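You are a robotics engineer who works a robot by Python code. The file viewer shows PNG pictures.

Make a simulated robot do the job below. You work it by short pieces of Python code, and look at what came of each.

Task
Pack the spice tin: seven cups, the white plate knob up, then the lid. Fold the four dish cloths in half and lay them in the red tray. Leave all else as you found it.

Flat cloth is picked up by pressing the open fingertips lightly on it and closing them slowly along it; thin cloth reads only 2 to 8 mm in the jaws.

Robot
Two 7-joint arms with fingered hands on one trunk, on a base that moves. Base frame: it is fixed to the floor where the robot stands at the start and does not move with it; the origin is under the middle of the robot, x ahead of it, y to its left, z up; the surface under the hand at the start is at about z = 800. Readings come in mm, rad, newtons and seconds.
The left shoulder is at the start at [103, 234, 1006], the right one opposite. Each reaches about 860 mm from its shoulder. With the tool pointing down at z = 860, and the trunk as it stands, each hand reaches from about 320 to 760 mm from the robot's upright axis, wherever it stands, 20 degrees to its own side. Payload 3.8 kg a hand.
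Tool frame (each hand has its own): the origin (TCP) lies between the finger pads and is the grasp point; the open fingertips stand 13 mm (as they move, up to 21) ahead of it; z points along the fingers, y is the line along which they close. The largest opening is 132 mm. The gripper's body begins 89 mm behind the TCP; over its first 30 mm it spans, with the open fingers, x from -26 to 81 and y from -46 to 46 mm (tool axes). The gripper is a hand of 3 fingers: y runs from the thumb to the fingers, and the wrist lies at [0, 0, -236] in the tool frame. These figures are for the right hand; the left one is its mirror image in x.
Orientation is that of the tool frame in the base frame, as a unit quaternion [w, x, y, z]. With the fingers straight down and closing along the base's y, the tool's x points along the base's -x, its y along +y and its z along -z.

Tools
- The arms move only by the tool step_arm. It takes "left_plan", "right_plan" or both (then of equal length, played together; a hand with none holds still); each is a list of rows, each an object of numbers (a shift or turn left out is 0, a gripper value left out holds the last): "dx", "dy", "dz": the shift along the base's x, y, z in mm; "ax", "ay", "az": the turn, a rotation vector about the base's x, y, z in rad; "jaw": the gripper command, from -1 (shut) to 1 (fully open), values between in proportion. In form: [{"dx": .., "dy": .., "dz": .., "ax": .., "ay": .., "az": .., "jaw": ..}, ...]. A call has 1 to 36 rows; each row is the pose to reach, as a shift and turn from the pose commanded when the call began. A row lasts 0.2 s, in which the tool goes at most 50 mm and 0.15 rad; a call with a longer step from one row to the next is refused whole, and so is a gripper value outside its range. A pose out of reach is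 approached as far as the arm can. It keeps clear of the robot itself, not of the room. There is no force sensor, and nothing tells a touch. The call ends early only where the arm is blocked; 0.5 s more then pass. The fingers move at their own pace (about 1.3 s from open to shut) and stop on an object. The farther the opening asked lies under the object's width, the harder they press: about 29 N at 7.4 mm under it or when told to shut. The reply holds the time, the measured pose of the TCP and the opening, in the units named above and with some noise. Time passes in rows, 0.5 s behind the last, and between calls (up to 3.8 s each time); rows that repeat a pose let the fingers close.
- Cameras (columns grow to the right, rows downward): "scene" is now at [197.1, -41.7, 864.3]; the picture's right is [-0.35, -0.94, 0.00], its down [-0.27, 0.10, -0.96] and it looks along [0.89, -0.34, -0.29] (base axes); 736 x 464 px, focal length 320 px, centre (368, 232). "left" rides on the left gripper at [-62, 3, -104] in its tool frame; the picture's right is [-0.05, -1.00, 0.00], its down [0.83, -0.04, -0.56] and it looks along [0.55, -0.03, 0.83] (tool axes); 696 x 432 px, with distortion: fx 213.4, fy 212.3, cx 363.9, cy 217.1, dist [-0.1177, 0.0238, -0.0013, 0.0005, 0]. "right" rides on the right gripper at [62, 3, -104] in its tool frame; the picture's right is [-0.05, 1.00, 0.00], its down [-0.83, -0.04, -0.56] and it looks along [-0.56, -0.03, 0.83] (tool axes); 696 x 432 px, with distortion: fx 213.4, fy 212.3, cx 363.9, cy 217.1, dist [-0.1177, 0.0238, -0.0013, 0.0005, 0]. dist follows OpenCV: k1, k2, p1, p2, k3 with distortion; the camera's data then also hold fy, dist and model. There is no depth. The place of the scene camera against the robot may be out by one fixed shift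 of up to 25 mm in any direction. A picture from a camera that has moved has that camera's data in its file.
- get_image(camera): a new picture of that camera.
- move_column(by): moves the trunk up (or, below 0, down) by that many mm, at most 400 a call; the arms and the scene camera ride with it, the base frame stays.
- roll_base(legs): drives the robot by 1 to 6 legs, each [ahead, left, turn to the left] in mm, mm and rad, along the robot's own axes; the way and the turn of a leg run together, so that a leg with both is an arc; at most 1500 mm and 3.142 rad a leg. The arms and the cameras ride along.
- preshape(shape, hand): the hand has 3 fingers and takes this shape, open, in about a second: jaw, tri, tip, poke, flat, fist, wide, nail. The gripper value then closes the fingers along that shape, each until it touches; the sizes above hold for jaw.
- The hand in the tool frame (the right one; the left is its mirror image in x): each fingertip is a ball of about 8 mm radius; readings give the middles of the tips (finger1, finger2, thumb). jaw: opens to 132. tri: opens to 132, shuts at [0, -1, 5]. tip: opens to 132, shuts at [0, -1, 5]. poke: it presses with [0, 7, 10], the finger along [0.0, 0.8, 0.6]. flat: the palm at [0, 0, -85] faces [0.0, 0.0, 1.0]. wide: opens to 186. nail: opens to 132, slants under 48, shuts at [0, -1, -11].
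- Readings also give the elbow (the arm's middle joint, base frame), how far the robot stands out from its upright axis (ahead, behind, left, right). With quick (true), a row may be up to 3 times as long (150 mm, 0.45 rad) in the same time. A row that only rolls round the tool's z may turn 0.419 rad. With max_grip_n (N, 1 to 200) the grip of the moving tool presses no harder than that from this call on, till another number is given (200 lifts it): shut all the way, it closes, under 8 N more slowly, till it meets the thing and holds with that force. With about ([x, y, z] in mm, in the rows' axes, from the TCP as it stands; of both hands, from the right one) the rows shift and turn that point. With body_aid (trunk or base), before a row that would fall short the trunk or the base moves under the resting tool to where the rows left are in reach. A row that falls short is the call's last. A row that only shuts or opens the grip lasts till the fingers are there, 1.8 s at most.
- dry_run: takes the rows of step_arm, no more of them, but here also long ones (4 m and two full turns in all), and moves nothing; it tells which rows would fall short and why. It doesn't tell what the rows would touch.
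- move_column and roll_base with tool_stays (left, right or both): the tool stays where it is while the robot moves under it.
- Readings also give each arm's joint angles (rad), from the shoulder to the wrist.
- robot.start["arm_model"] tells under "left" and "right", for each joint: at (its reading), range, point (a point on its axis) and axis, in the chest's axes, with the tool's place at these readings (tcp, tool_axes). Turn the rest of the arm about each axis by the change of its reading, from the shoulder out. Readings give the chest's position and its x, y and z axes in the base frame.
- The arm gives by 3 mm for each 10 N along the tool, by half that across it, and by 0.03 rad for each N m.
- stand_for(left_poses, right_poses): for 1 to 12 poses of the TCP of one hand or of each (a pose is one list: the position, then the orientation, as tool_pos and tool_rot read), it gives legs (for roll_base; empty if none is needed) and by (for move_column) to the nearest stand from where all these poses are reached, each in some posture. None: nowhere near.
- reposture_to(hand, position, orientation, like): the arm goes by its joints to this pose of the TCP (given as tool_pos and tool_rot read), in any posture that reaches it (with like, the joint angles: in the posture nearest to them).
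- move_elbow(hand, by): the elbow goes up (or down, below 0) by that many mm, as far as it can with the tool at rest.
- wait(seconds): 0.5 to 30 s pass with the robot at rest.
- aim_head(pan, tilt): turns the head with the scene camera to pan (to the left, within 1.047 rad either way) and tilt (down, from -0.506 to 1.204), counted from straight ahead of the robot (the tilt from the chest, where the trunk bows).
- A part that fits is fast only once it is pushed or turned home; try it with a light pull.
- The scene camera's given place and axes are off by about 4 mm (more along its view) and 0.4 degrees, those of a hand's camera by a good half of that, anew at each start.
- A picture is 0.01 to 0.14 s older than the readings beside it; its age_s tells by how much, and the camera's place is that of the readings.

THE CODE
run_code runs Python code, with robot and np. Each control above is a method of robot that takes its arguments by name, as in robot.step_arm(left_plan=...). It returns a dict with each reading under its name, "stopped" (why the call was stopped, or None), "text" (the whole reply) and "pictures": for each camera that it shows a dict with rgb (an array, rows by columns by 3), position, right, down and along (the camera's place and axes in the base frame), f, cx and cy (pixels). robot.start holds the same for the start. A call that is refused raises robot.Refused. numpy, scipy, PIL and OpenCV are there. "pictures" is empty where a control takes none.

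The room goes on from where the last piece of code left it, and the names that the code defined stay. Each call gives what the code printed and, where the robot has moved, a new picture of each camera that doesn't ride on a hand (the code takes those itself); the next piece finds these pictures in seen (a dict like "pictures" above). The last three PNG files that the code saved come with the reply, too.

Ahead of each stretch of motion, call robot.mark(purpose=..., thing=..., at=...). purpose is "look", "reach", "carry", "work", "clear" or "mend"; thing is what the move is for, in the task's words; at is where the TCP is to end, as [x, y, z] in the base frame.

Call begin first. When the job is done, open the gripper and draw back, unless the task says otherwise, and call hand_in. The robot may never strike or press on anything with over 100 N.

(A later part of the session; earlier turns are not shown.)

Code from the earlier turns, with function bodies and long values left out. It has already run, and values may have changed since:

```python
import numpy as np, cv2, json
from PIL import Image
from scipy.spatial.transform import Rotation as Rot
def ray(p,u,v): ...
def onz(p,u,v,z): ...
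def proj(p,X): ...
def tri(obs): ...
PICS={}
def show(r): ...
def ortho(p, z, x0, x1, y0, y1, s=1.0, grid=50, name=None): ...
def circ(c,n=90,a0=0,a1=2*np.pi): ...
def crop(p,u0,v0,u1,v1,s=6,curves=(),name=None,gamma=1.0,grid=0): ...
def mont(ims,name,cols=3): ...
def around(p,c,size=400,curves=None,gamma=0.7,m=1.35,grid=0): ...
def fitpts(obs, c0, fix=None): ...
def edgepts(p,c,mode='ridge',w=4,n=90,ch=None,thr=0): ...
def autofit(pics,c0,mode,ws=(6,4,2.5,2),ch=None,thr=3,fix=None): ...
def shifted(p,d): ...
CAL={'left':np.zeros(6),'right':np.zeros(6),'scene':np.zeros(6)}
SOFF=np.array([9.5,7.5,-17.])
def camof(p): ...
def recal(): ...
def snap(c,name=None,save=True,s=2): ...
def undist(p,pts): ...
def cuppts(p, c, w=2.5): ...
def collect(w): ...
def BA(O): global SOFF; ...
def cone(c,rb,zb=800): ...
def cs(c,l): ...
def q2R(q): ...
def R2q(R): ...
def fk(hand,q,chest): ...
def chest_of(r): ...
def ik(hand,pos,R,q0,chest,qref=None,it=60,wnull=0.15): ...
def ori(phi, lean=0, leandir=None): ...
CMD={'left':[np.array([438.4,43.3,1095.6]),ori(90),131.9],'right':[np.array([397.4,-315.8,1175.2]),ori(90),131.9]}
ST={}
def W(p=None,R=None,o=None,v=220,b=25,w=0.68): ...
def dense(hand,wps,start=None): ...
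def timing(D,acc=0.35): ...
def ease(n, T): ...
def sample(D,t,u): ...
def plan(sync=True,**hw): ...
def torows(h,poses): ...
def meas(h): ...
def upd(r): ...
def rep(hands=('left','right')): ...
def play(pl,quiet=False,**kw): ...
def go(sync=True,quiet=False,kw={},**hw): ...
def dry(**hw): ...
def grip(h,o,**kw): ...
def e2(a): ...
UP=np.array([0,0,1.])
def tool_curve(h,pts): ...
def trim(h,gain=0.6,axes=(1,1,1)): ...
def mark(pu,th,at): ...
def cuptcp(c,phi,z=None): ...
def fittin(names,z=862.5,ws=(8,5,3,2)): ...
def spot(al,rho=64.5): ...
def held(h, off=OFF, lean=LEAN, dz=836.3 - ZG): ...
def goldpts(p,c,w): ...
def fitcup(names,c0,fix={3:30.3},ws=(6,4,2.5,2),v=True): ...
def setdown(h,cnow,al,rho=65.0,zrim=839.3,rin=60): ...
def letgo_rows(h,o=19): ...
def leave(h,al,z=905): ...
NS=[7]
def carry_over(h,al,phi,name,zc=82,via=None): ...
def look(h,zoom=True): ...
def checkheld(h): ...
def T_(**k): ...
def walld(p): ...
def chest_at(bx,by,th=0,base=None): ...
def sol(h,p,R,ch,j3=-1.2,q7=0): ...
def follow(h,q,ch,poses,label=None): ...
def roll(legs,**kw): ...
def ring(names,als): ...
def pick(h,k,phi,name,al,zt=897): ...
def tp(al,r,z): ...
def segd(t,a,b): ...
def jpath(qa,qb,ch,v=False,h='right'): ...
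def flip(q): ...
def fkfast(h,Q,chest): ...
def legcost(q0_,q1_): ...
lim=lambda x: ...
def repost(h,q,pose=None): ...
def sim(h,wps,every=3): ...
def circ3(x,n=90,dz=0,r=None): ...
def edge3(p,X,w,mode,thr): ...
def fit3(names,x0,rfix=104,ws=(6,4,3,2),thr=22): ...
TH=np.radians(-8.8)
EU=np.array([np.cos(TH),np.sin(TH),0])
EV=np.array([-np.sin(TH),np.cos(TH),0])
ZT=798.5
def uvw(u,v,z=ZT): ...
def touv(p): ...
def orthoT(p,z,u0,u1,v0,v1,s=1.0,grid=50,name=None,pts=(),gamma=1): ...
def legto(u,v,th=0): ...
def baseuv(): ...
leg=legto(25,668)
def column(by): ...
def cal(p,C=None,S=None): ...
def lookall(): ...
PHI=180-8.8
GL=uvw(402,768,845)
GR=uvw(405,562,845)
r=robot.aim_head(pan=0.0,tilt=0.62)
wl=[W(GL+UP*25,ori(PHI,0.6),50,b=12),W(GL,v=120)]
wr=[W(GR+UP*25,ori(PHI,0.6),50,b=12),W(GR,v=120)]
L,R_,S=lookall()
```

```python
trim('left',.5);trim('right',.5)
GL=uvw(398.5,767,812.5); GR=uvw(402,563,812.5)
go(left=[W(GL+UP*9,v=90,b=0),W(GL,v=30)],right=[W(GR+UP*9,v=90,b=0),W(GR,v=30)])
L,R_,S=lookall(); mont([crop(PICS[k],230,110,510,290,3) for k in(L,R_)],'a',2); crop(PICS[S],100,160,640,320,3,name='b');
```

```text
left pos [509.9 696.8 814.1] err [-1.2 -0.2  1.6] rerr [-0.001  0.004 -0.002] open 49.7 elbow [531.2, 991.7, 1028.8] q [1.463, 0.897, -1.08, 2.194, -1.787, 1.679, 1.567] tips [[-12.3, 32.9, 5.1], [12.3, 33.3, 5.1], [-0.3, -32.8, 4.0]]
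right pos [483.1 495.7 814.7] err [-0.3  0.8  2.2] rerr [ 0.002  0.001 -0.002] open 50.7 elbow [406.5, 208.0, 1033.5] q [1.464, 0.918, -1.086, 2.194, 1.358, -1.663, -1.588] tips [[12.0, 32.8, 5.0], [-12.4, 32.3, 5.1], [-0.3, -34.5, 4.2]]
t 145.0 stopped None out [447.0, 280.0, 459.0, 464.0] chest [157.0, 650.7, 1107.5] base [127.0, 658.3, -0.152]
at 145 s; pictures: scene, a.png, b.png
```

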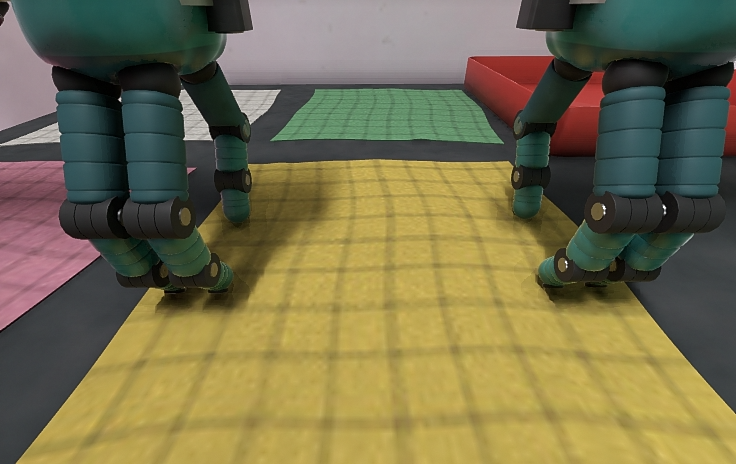

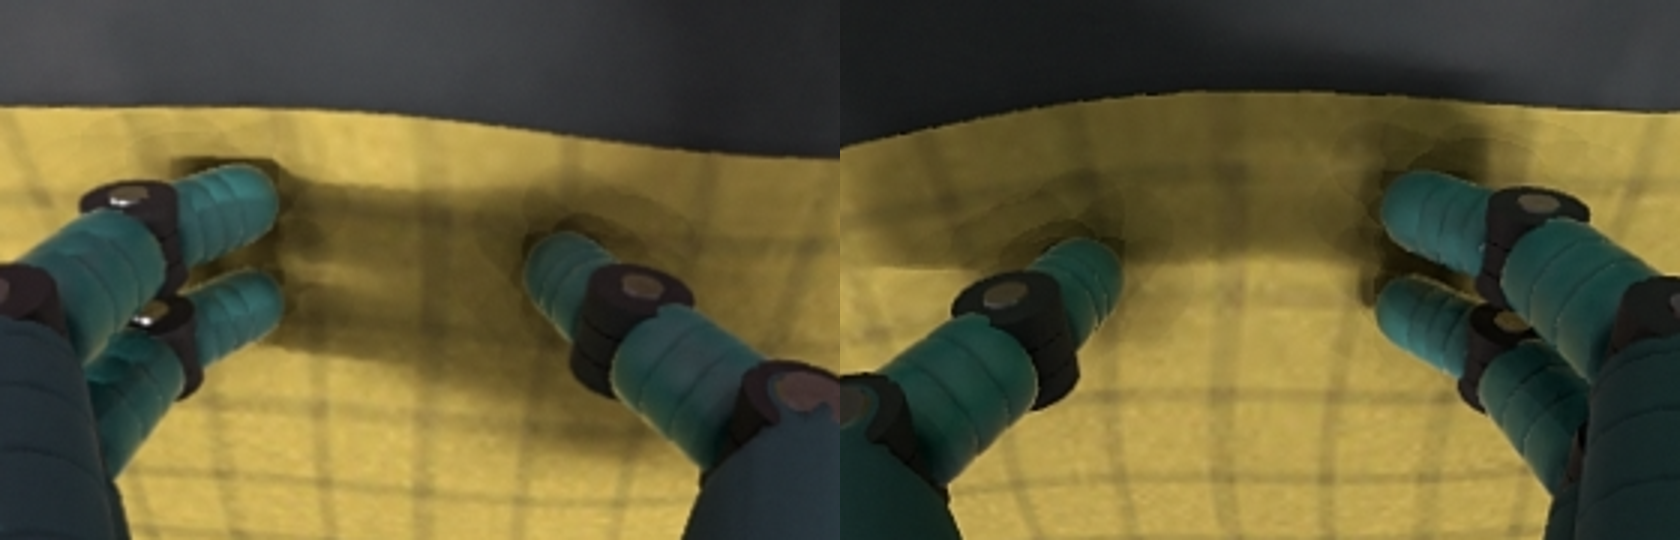

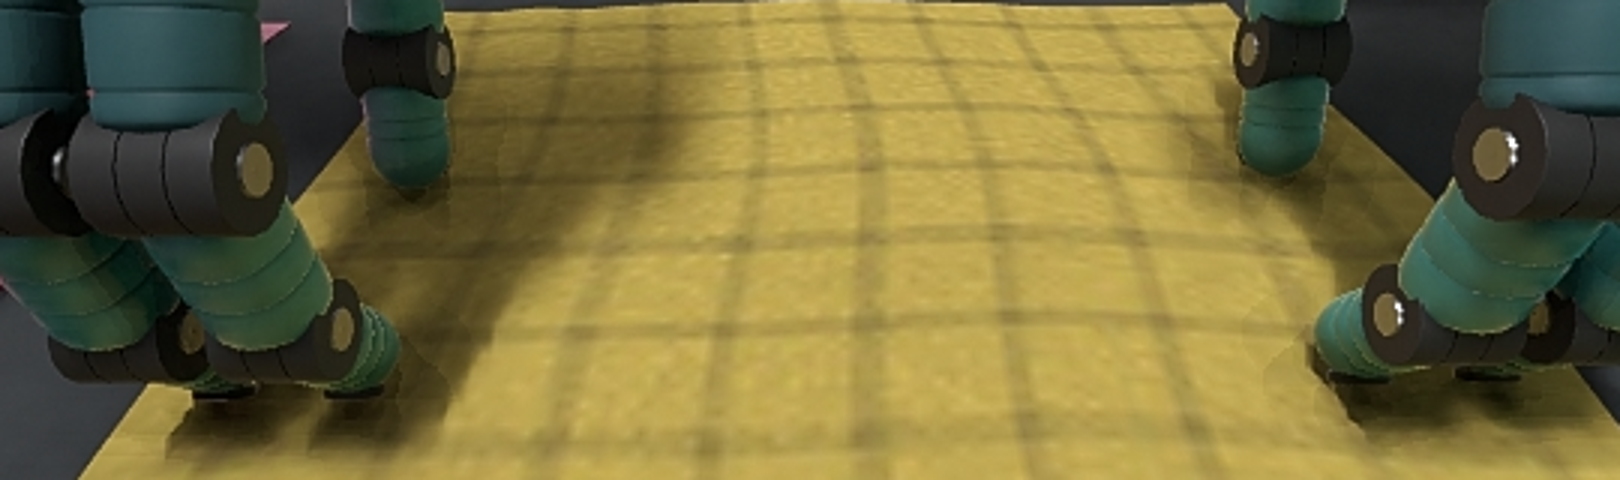

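```python
mark('work','yellow dish cloth',uvw(400,665,814))
os_=list(np.linspace(50,0,11)[1:])+[0]
play({h:[(CMD[h][0],CMD[h][1],o) for o in os_] for h in('left','right')},max_grip_n=200)
L,R_,S=lookall(); mont([crop(PICS[k],180,80,560,330,2) for k in(L,R_)],'a',2); crop(PICS[S],0,130,736,464,2,name='b');
```

```text
left pos [510.2 696.5 812.3] err [-0.9 -0.5 -0.2] rerr [ 0.001  0.005 -0.002] open 5.5 elbow [529.7, 993.2, 1024.3] q [1.459, 0.897, -1.082, 2.192, -1.791, 1.676, 1.567] tips [[-11.8, 6.6, 2.4], [12.3, 5.4, 3.3], [0.1, -4.8, 0.7]]
right pos [482.1 494.3 813.9] err [-1.3 -0.6  1.4] rerr [-0.001  0.001 -0.002] open 7.4 elbow [406.0, 206.8, 1028.5] q [1.463, 0.918, -1.087, 2.196, 1.354, -1.663, -1.587] tips [[12.7, 6.5, 2.7], [-11.9, 7.2, 3.5], [-0.4, -4.9, 0.2]]
t 150.4 stopped None out [432.0, 280.0, 459.0, 464.0] chest [158.7, 651.9, 1106.9] base [127.0, 658.3, -0.152]
at 151 s; pictures: scene, a.png, b.png
```

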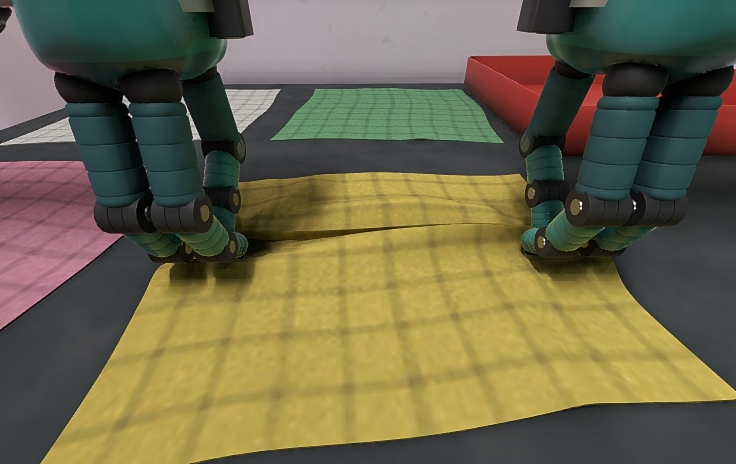

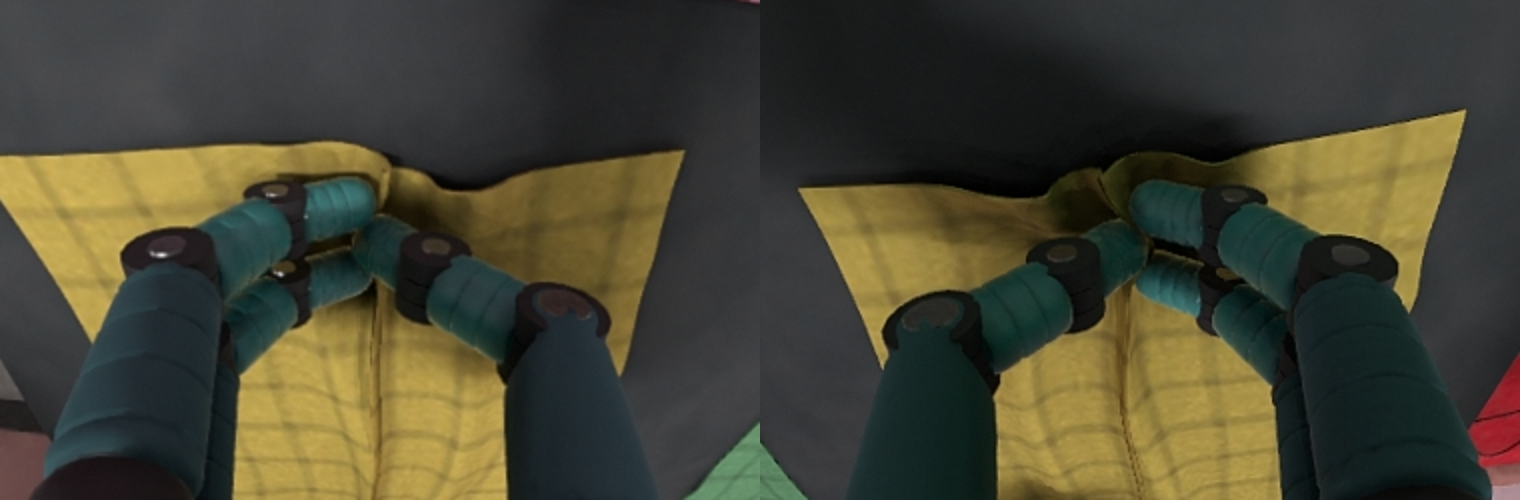

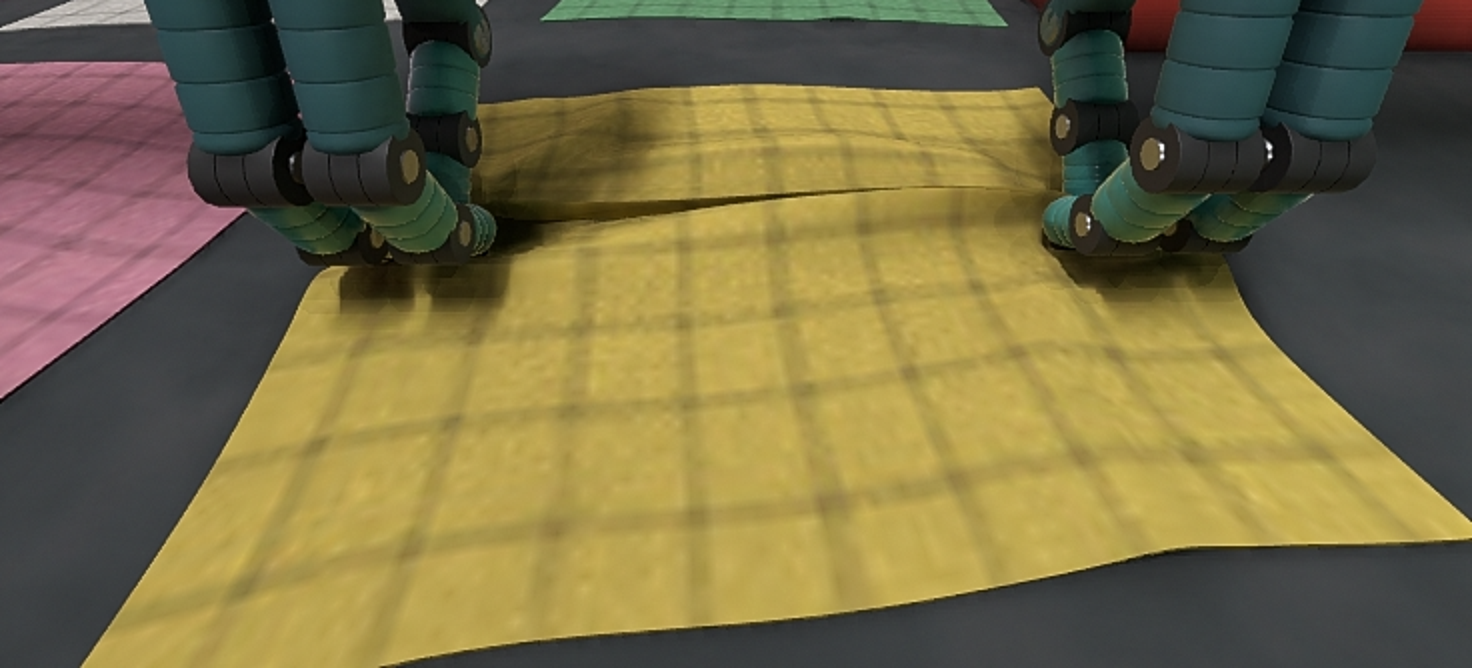

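```python
I0=orthoT(PICS[S],ZT+1,230,590,490,850,1.6); I1=orthoT(PICS[L],ZT+1,230,590,490,850,1.6); I2=orthoT(PICS[R_],ZT+1,230,590,490,850,1.6)
pl,pr=CMD['left'][0].copy(),CMD['right'][0].copy()
mark('work','yellow dish cloth',uvw(420,665,975))
go(left=[W(pl+UP*60,v=70)],right=[W(pr+UP*60,v=70)])
L,R_,S=lookall(); mont([I0,I1,I2],'c',3); mont([crop(PICS[k],100,40,600,350,2) for k in(L,R_)],'a',2)
```

```text
left pos [511.1 697.1 870.6] err [-0.   0.1 -1.9] rerr [ 0.001  0.005 -0.002] open 5.1 elbow [539.5, 992.1, 1053.2] q [1.557, 0.92, -0.99, 2.217, -1.634, 1.754, 1.602] tips [[-12.3, 6.1, 3.1], [12.3, 5.4, 3.3], [0.1, -4.8, 0.7]]
right pos [483.4 494.3 873. ] err [ 0.  -0.6  0.5] rerr [-0.001  0.001 -0.002] open 7.4 elbow [415.2, 208.7, 1059.5] q [1.566, 0.942, -0.997, 2.217, 1.515, -1.742, -1.555] tips [[12.7, 6.5, 2.7], [-11.9, 7.2, 3.5], [-0.4, -4.9, 0.2]]
t 152.4 stopped None out [434.0, 280.0, 460.0, 465.0] chest [159.0, 651.9, 1106.9] base [127.0, 658.3, -0.152]
at 152 s; pictures: scene, c.png, a.png
```

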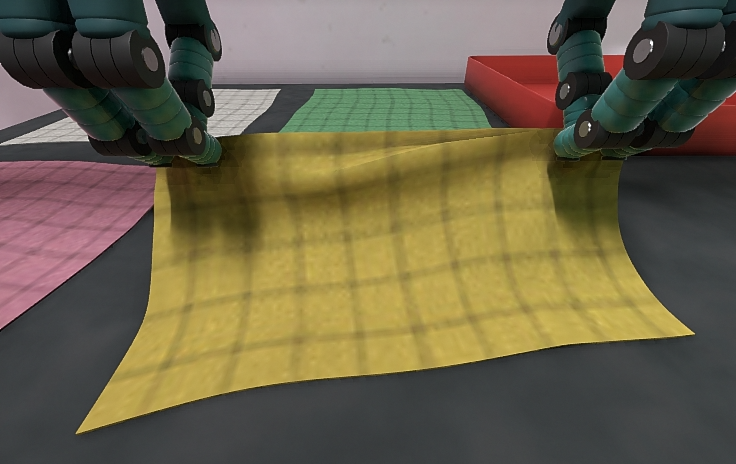

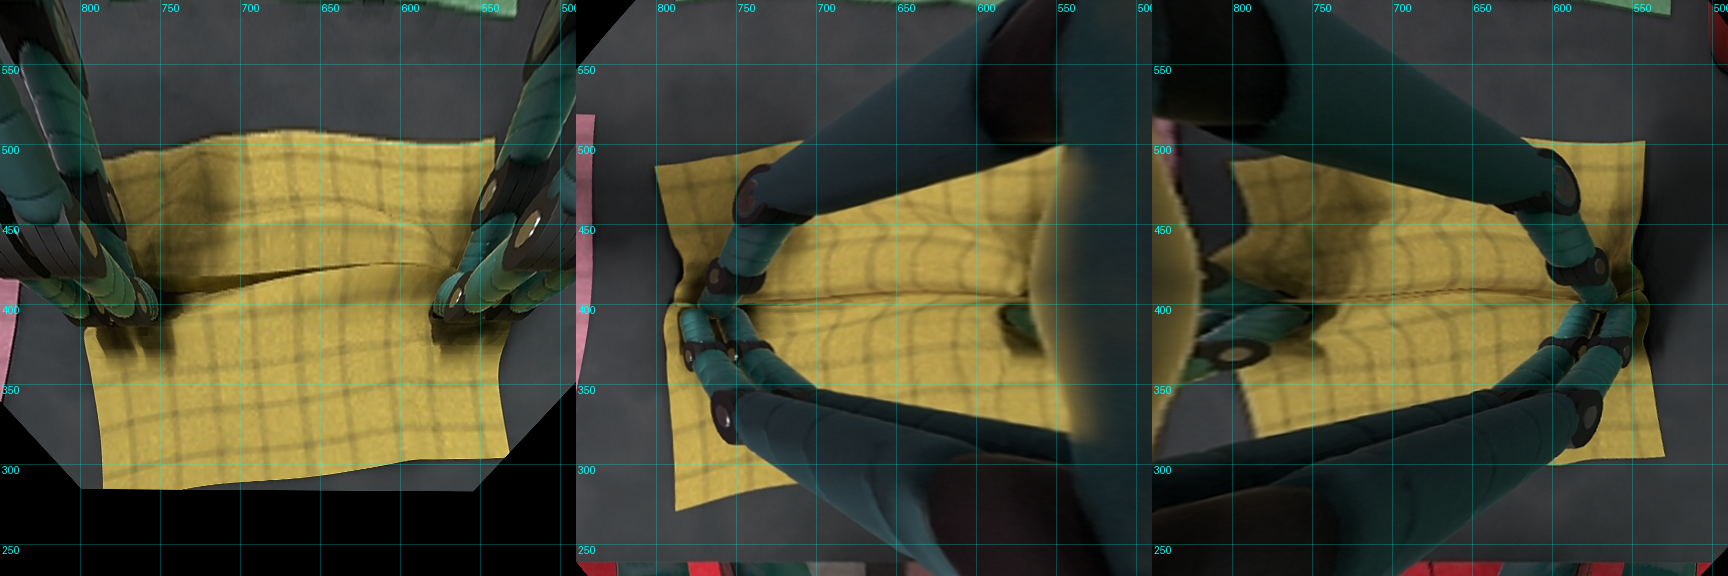

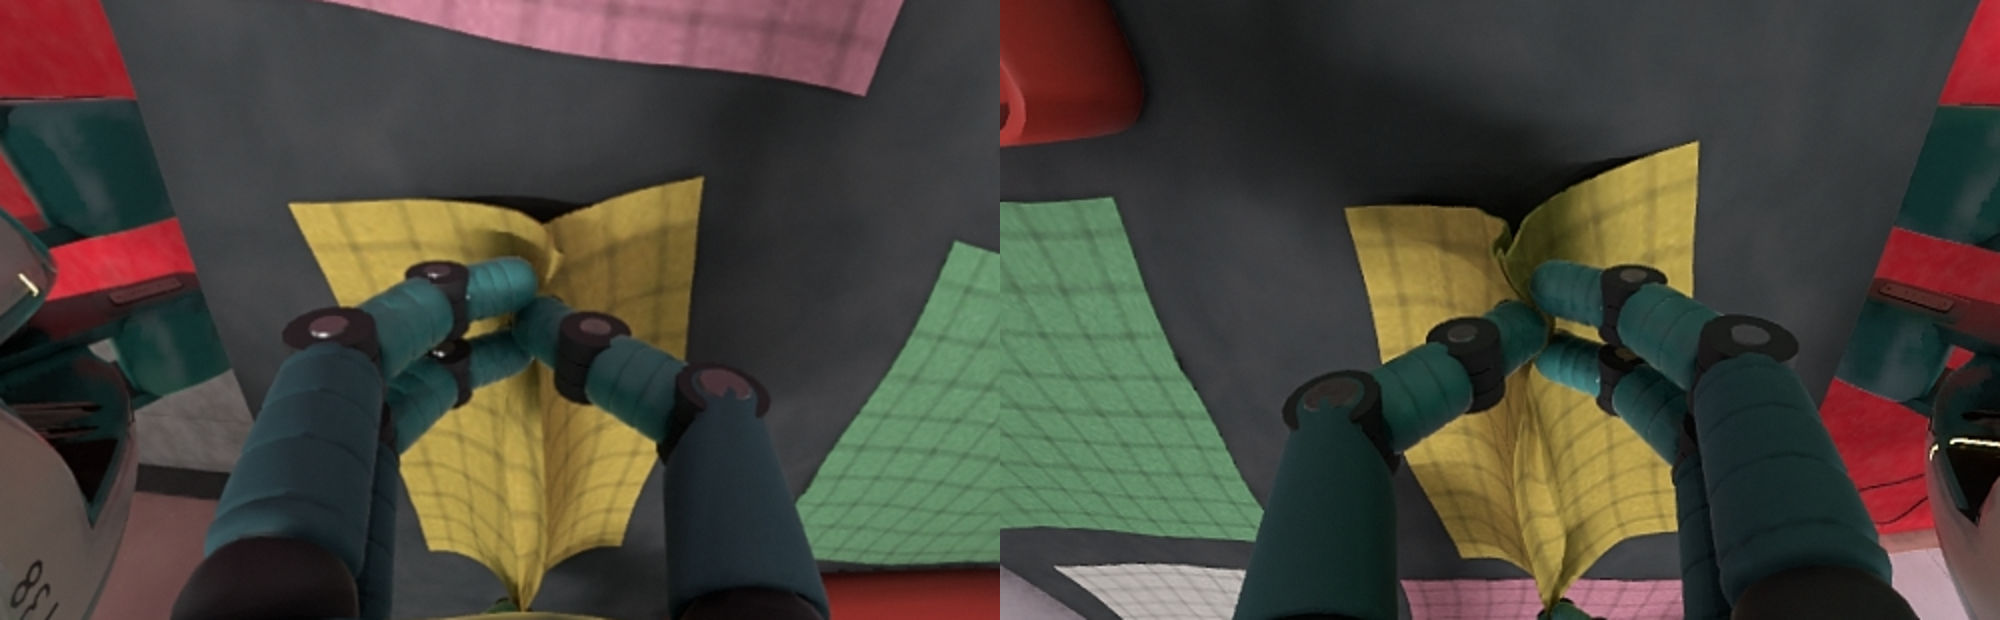

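```python
def oriT(lean): return ori(PHI,lean,PHI)   # wrist leans toward the robot
def two(u,v,z,lean,half=102,o=None,du=0,**k):
    return dict(left=W(uvw(u+du,v+half,z),oriT(lean),o,**k),right=W(uvw(u-du,v-half,z),oriT(lean),o,**k))
def both(*steps): return {h:[s[h] for s in steps] for h in('left','right')}
mark('carry','yellow dish cloth',uvw(740,333,822))
w=both(two(405,665,960,8,du=-1.7,v=None) if False else dict(left=W(uvw(403,767,965),oriT(8),v=110,b=30),right=W(uvw(407,563,965),oriT(8),v=110,b=30)),
       dict(left=W(uvw(530,767,1020),oriT(28),v=130),right=W(uvw(530,563,1020),oriT(28),v=130)))
dry(**w); go(**w)
L,R_,S=lookall(); mont([Image.fromarray(PICS[k]['rgb']) for k in(L,R_)],'a',2)
```

```text
11 rows: every row is in reach
left pos [ 640.   675.4 1018.3] err [-1.1 -1.5 -1.7] rerr [0.003 0.005 0.003] open 5.1 elbow [539.3, 984.1, 1166.7] q [1.929, 1.018, -1.028, 2.091, -1.796, 1.726, 1.464] tips [[-12.3, 6.1, 3.1], [12.3, 5.4, 3.3], [0.1, -3.3, 0.1]]
right pos [ 609.8  475.6 1020.2] err [-0.1  0.3  0.2] rerr [ 0.     0.003 -0.004] open 7.3 elbow [417.6, 210.7, 1169.6] q [1.932, 1.038, -1.028, 2.101, 1.353, -1.717, -1.682] tips [[12.7, 6.5, 2.7], [-11.9, 7.2, 3.5], [-0.4, -4.9, 0.2]]
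t 155.0 stopped None out [537.0, 280.0, 454.0, 460.0] chest [158.4, 650.9, 1105.7] base [127.0, 658.3, -0.152]
at 157 s; pictures: scene, a.png
```

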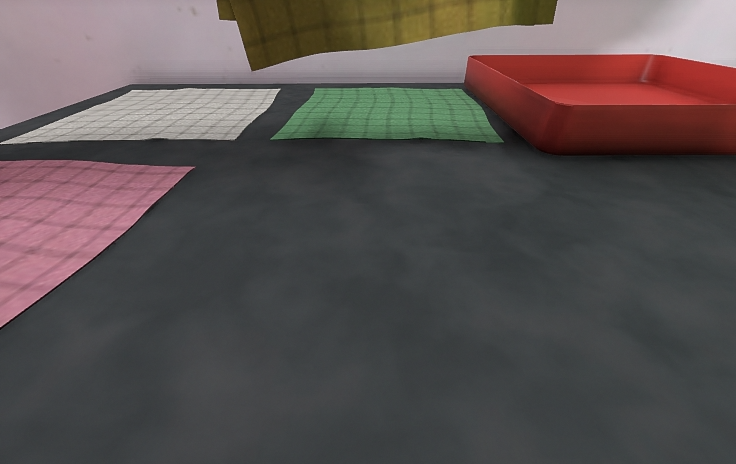

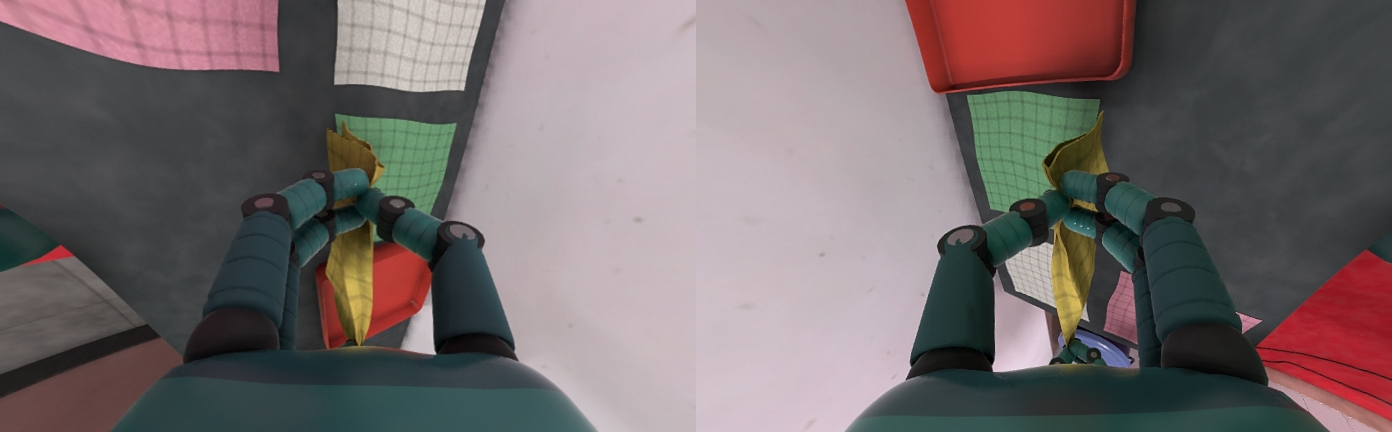

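```python
def onu(p,px,u):
    d=ray(p,*px); o=p['position']; X=o+d*(u-o@EU)/(d@EU); return np.r_[touv(X),X[2]].round()
crop(PICS[S],200,0,580,90,4,name='a',gamma=.7,grid=20)
mont([crop(PICS[k],300,90,430,220,6,grid=10) for k in(L,R_)],'b',2)
for px in[(252,70),(219,19),(553,23),(537,24),(400,44)]: print(px,onu(PICS[S],px,535))
```

```text
(252, 70) [535. 770. 878.]
(219, 19) [535. 788. 913.]
(553, 23) [535. 533. 909.]
(537, 24) [535. 545. 909.]
(400, 44) [535. 650. 896.]
at 157 s; pictures: a.png, b.png
```

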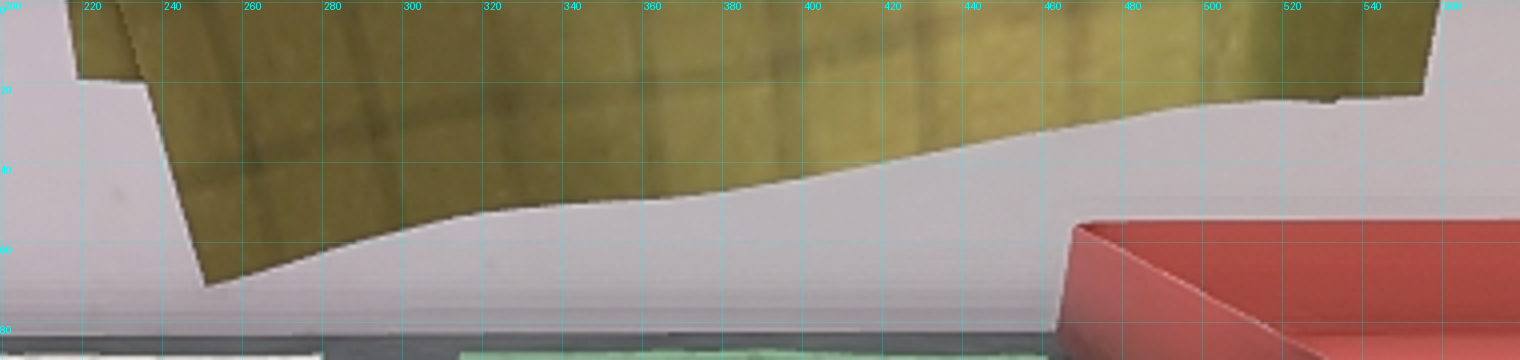

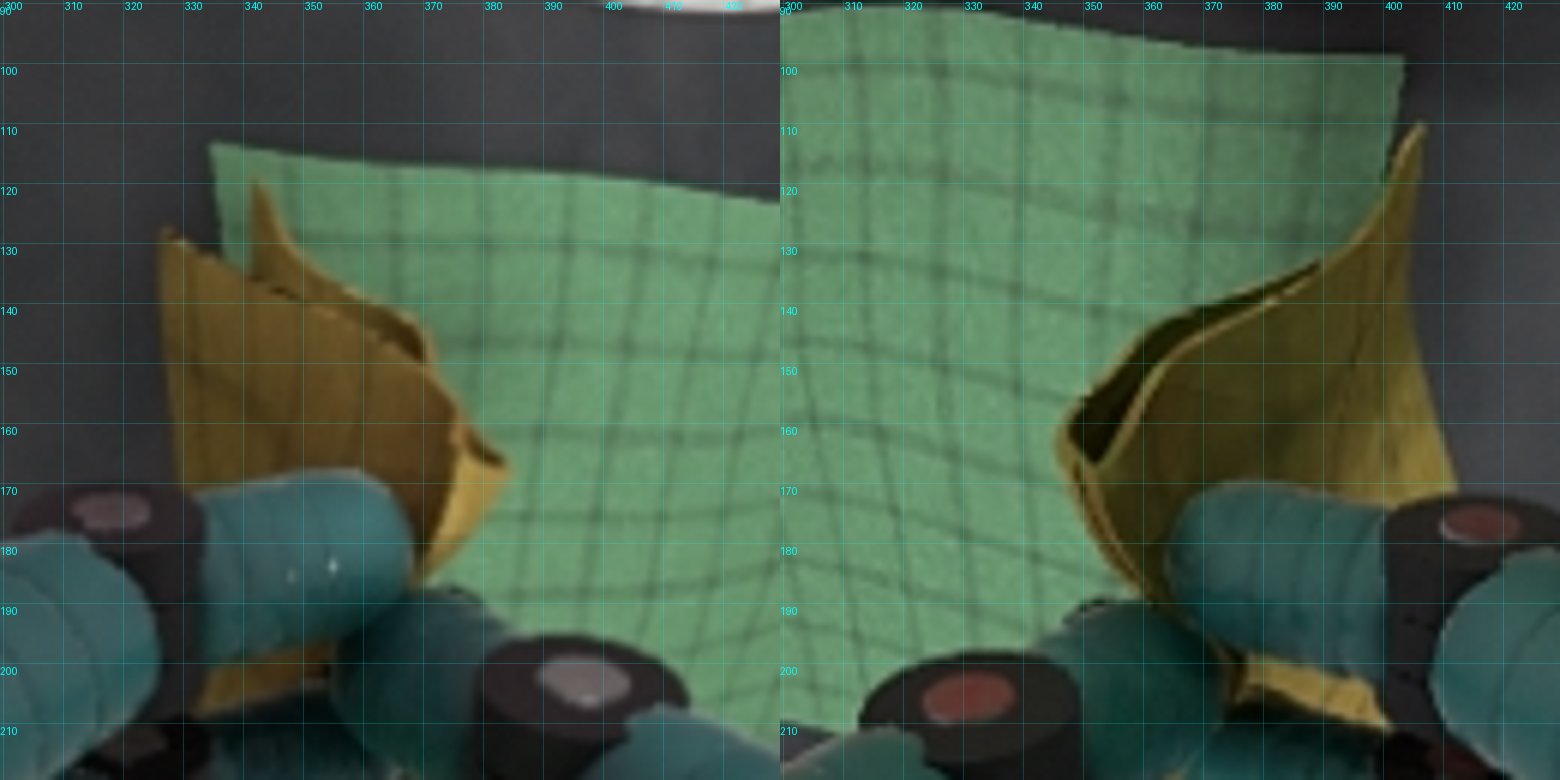

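```python
b=baseuv(); vmid=665-b[1]
leg=legto(92,332-vmid); print(leg); roll([leg]); print(baseuv())
w=both(two(740,332,1000,28,v=150,b=30),two(792,332,955,28,v=120))
dry(**w); go(**w)
L,R_,S=lookall(); mont([Image.fromarray(PICS[k]['rgb']) for k in(L,R_)],'a',2)
mont([orthoT(PICS[k],849,500,930,120,550,1.4) for k in(L,R_,S)],'b',3)
```

```text
[66.94100917524375, -333.03326861312183, -0.0015889741755010234]
left pos [ 653.3  327.6 1018.5] err [ 0.   0.  -0.8] rerr [ 0.003  0.003 -0.   ] open 5.1 elbow [556.9, 637.2, 1166.1] q [1.927, 1.019, -1.028, 2.094, -1.796, 1.726, 1.466] tips [[-12.3, 6.1, 3.1], [12.3, 5.4, 3.3], [0.1, -3.3, 0.1]]
right pos [ 621.1  128.1 1021.6] err [0.  0.  0.8] rerr [ 0.001  0.003 -0.   ] open 7.3 elbow [429.5, -135.4, 1169.7] q [1.932, 1.038, -1.028, 2.101, 1.353, -1.717, -1.682] tips [[12.2, 5.8, 2.5], [-11.9, 7.2, 3.5], [-0.4, -4.9, 0.2]]
t 160.7 stopped None out [537.0, 280.0, 455.0, 460.0] chest [171.7, 306.2, 1106.3] base [139.1, 311.5, -0.16]
[ 89.8 329.1  -0.4]
Traceback (most recent call last):
  File "code72", line 4, in <module>
    w=both(two(740,332,1000,28,v=150,b=30),two(792,332,955,28,v=120))
           ~~~^^^^^^^^^^^^^^^^^^^^^^^^^^^^
TypeError: two() got multiple values for argument 'v'
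at 161 s; pictures: scene
```

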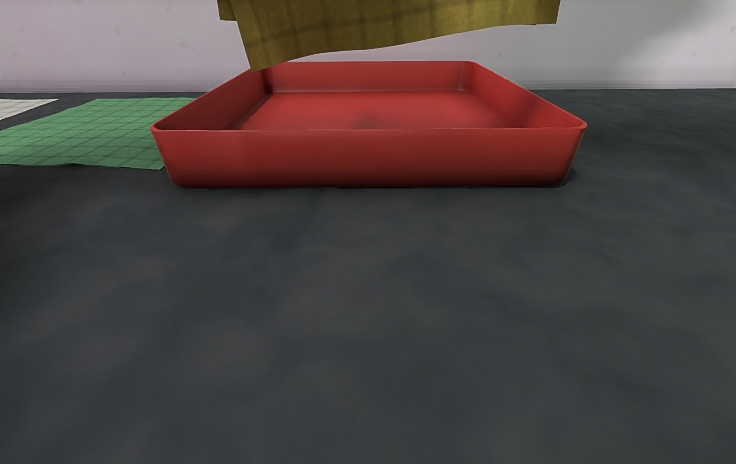

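```python
def two(u,vc,z,lean,half=101.5,o=None,du=0,**k):
    return dict(left=W(uvw(u+du,vc+half,z),oriT(lean),o,**k),right=W(uvw(u-du,vc-half,z),oriT(lean),o,**k))
w=both(two(760,332,1005,28,v=150,b=30),two(795,332,952,28,v=120))
dry(**w); go(**w)
L,R_,S=lookall(); A=[Image.fromarray(PICS[k]['rgb']) for k in(L,R_,S)]
w=both(two(775,332,928,27,v=70,b=10),two(660,332,832,17,v=90,b=10),two(642,332,823,15,v=50))
dry(**w); go(**w)
L,R_,S=lookall(); mont(A[:2]+[Image.fromarray(PICS[k]['rgb']) for k in(L,R_)],'a',2); A[2].save('c.png')
mont([orthoT(PICS[k],803,520,900,140,520,1.6) for k in(L,R_)],'b',2)
```

```text
9 rows: every row is in reach
left pos [851.6 307.5 950.1] err [-0.4  0.7 -1.9] rerr [ 0.003  0.003 -0.003] open 5.1 elbow [575.3, 569.2, 1122.1] q [1.857, 0.778, -1.129, 1.288, -1.986, 1.408, 0.922] tips [[-12.3, 6.1, 3.1], [12.3, 5.4, 3.3], [0.1, -3.3, 0.1]]
right pos [820.9 104.8 951.9] err [-0.  -1.4 -0.1] rerr [-0.001  0.    -0.001] open 7.3 elbow [475.3, -60.3, 1122.2] q [1.874, 0.737, -1.136, 1.255, 1.15, -1.405, -2.217] tips [[12.2, 5.8, 2.5], [-11.9, 7.2, 3.5], [-0.4, -4.9, 0.2]]
t 164.2 stopped None out [738.0, 280.0, 397.0, 383.0] chest [171.3, 306.1, 1106.3] base [139.1, 311.3, -0.16]
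14 rows: every row is in reach
left pos [699.2 332.2 823.7] err [-1.6  2.   0.7] rerr [ 0.004  0.005 -0.006] open 5.1 elbow [559.0, 629.4, 1062.4] q [1.623, 0.899, -1.189, 1.787, -1.96, 1.466, 1.253] tips [[-12.3, 6.1, 3.1], [12.3, 5.4, 3.3], [0.1, -3.3, 0.1]]
right pos [669.8 128.  825.1] err [ 0.1 -1.6  2.1] rerr [-0.001 -0.001 -0.004] open 7.3 elbow [447.1, -111.6, 1063.6] q [1.637, 0.855, -1.194, 1.763, 1.171, -1.47, -1.878] tips [[12.2, 5.8, 2.5], [-11.9, 7.2, 3.5], [-0.4, -4.9, 0.2]]
t 167.9 stopped None out [597.0, 280.0, 442.0, 429.0] chest [171.3, 306.1, 1106.1] base [139.1, 311.3, -0.16]
at 168 s; pictures: scene, a.png, c.png, b.png
```

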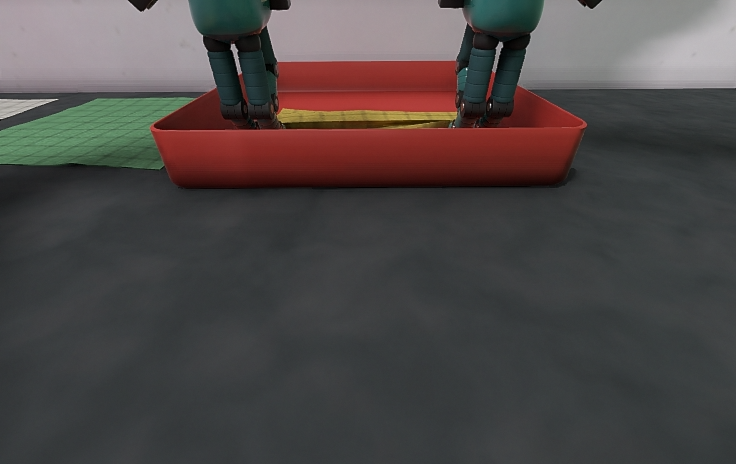

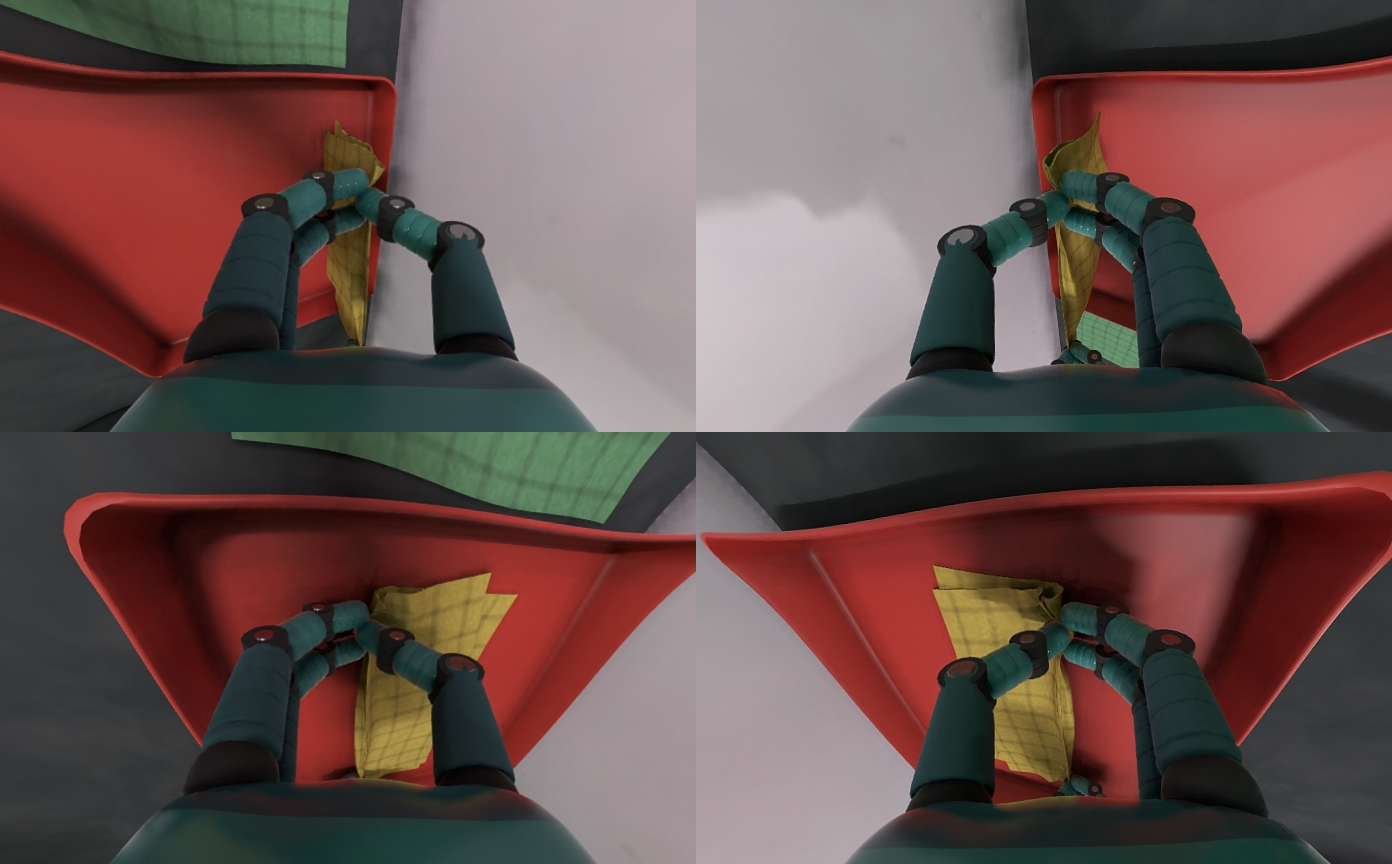

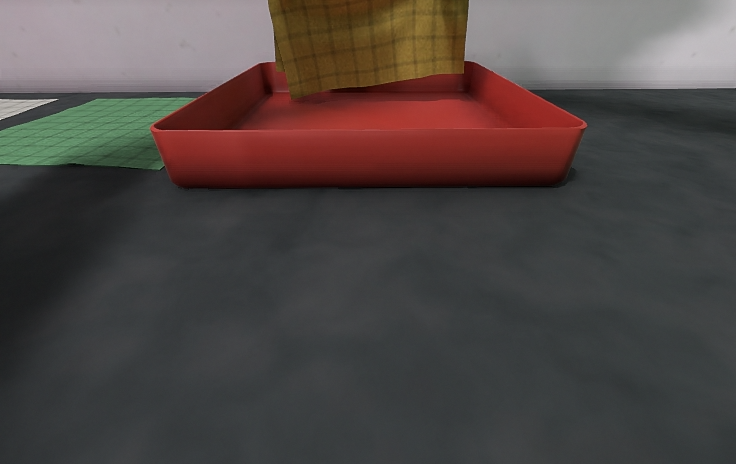

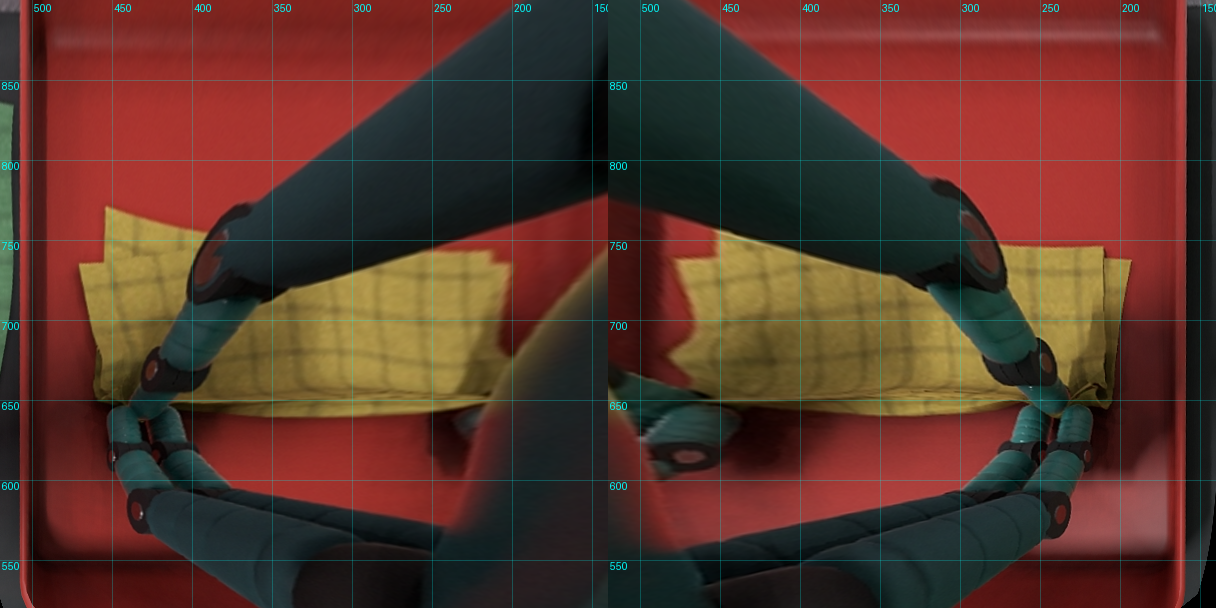

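```python
mark('clear','yellow dish cloth',uvw(640,332,930))
rows={}
for h in('left','right'):
    p,R,_=CMD[h]; rows[h]=[(p+UP*dz,R,o) for dz,o in[(0,12),(1.5,22),(3,28),(6,30)]]
play(rows,quiet=True)
w=both(two(642,332,860,15,o=32,v=70,b=10),two(650,332,930,10,o=40,v=140))
go(**w)
L,R_,S=lookall(); mont([crop(PICS[k],180,60,560,360,2) for k in(L,R_)],'a',2)
mont([orthoT(PICS[k],803,520,900,140,520,1.8) for k in(L,R_)],'b',2)
```

```text
left pos [709.1 330.6 929.9] err [ 0.4  1.6 -0.1] rerr [ 0.003  0.007 -0.004] open 37.2 elbow [567.1, 609.8, 1115.5] q [1.794, 0.902, -1.08, 1.663, -1.712, 1.656, 1.14] tips [[-11.8, 28.4, 5.6], [12.4, 26.6, 6.1], [0.6, -28.8, 5.1]]
right pos [675.2 128.6 931.6] err [-2.4  0.3  1.6] rerr [ 0.002  0.001 -0.003] open 38.6 elbow [457.7, -100.0, 1114.6] q [1.815, 0.869, -1.096, 1.651, 1.428, -1.648, -1.983] tips [[12.1, 28.3, 5.9], [-10.9, 28.0, 6.1], [-0.1, -29.2, 4.3]]
t 171.3 stopped None out [619.0, 280.0, 435.0, 423.0] chest [171.2, 306.2, 1106.7] base [139.1, 311.3, -0.16]
at 171 s; pictures: scene, a.png, b.png
```

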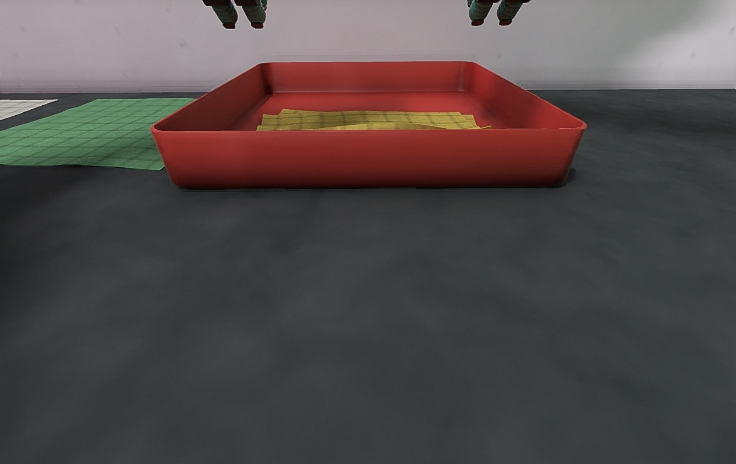

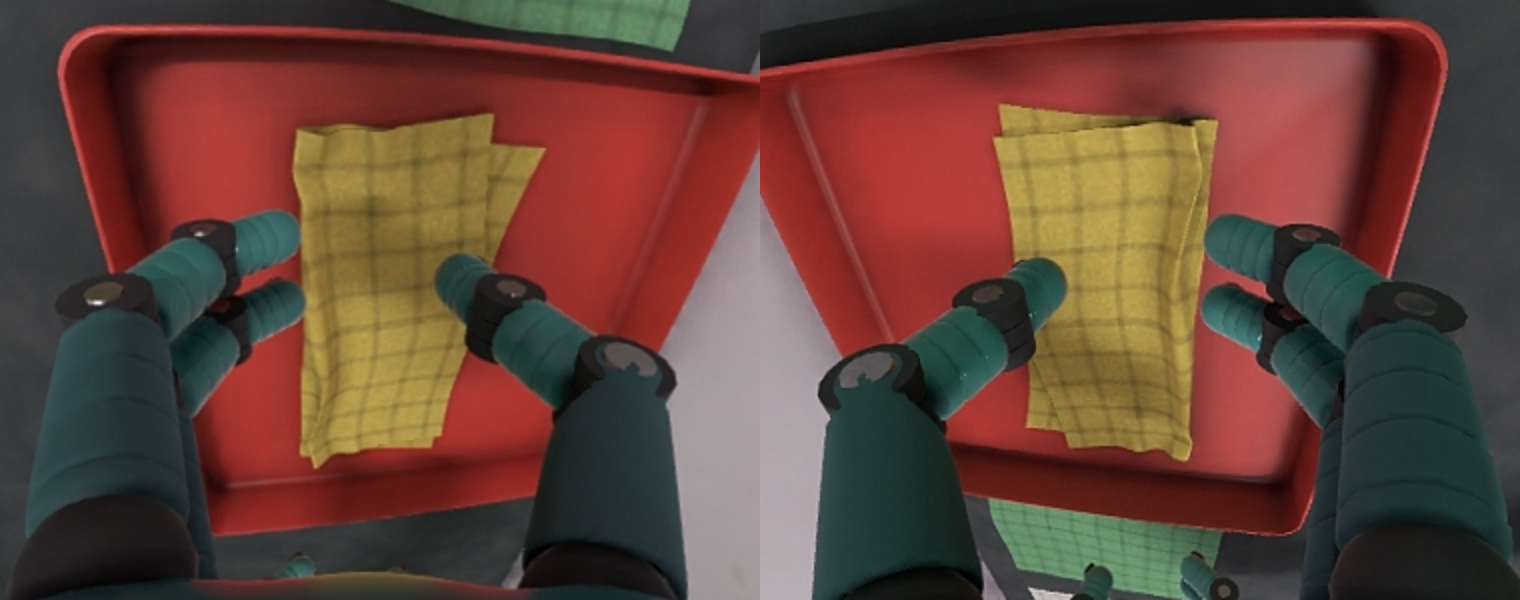

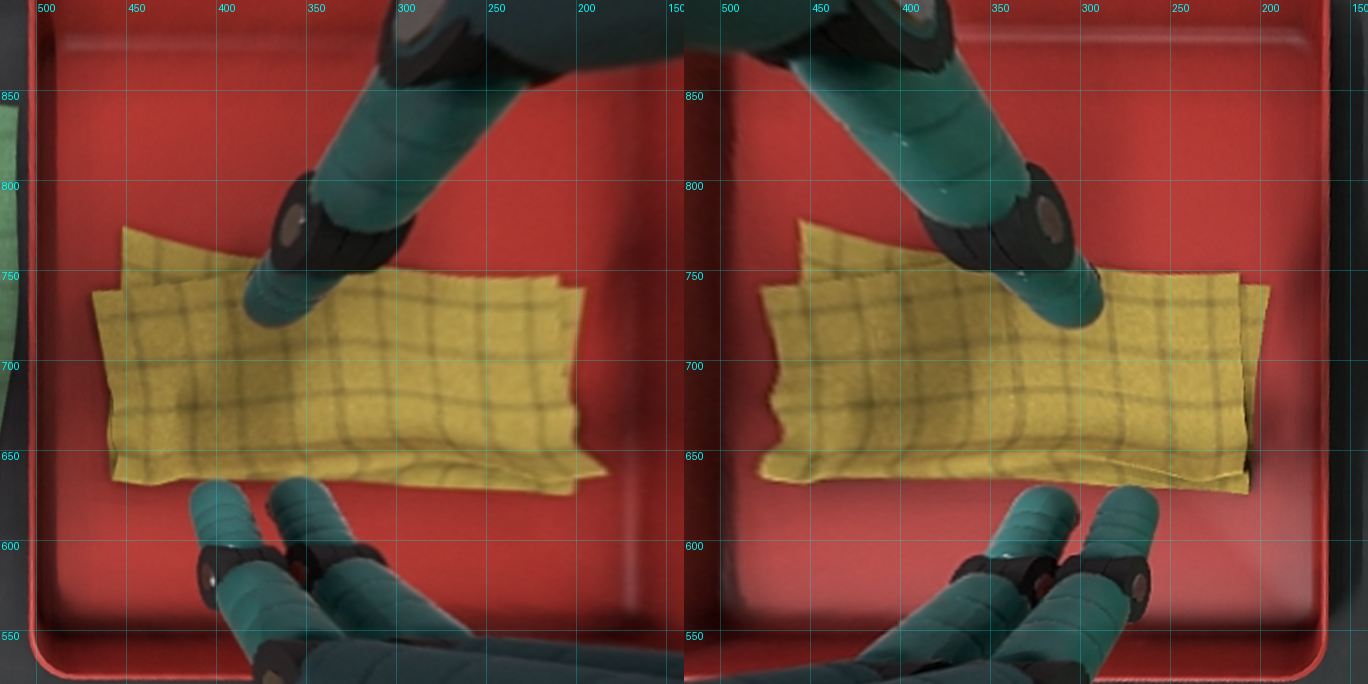

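```python
def tiltR(back,side):
    # lean the wrist toward the robot by back and toward +v by side (deg)
    return Rot.from_rotvec(-EU*np.radians(side))*oriT(back)
Rs=tiltR(14,14); print(Rs.apply([0,0,-1])@EU,Rs.apply([0,0,-1])@EV)
tipL=np.array([-12,8+5,5.])  # outer finger, opening 10
def tcp_for(tip,R,u,v,z): return uvw(u,v,z)-R.apply(tip)
trim('left',.6)
g=tcp_for(tipL,Rs,727,457,801.5+11)
mark('mend','yellow dish cloth corner',g)
w=[W(g+UP*45,Rs,10,v=150,b=15),W(g+UP*14,v=90)]; dry(left=w); go(left=w)
L,R_,S=lookall(); crop(PICS[L],230,80,510,300,4,name='a'); tp_=meas('left')[1].apply(tipL)+meas('left')[0]; print(touv(tp_),tp_[2])
orthoT(PICS[L],803,620,820,380,520,5,grid=20,name='b',pts=[touv(tp_)]);
```

```text
-0.24192189559966773 0.2347357813929455
7 rows: every row is in reach
left pos [798.5 327.8 834.8] err [ 0.4 -1.3 -2.4] rerr [ 0.001  0.003 -0.002] open 9.0 elbow [561.3, 621.8, 1054.8] q [1.583, 0.86, -1.037, 1.363, -1.78, 1.269, 0.852] tips [[-12.6, 11.3, 4.4], [13.0, 11.9, 4.6], [-0.1, -13.2, 3.1]]
t 173.2 stopped None out [694.0, 280.0, 447.0, 424.0] chest [172.6, 306.6, 1106.6] base [139.1, 311.3, -0.16]
[727.529  455.8392] 824.1848149266687
at 173 s; pictures: scene, a.png, b.png
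```

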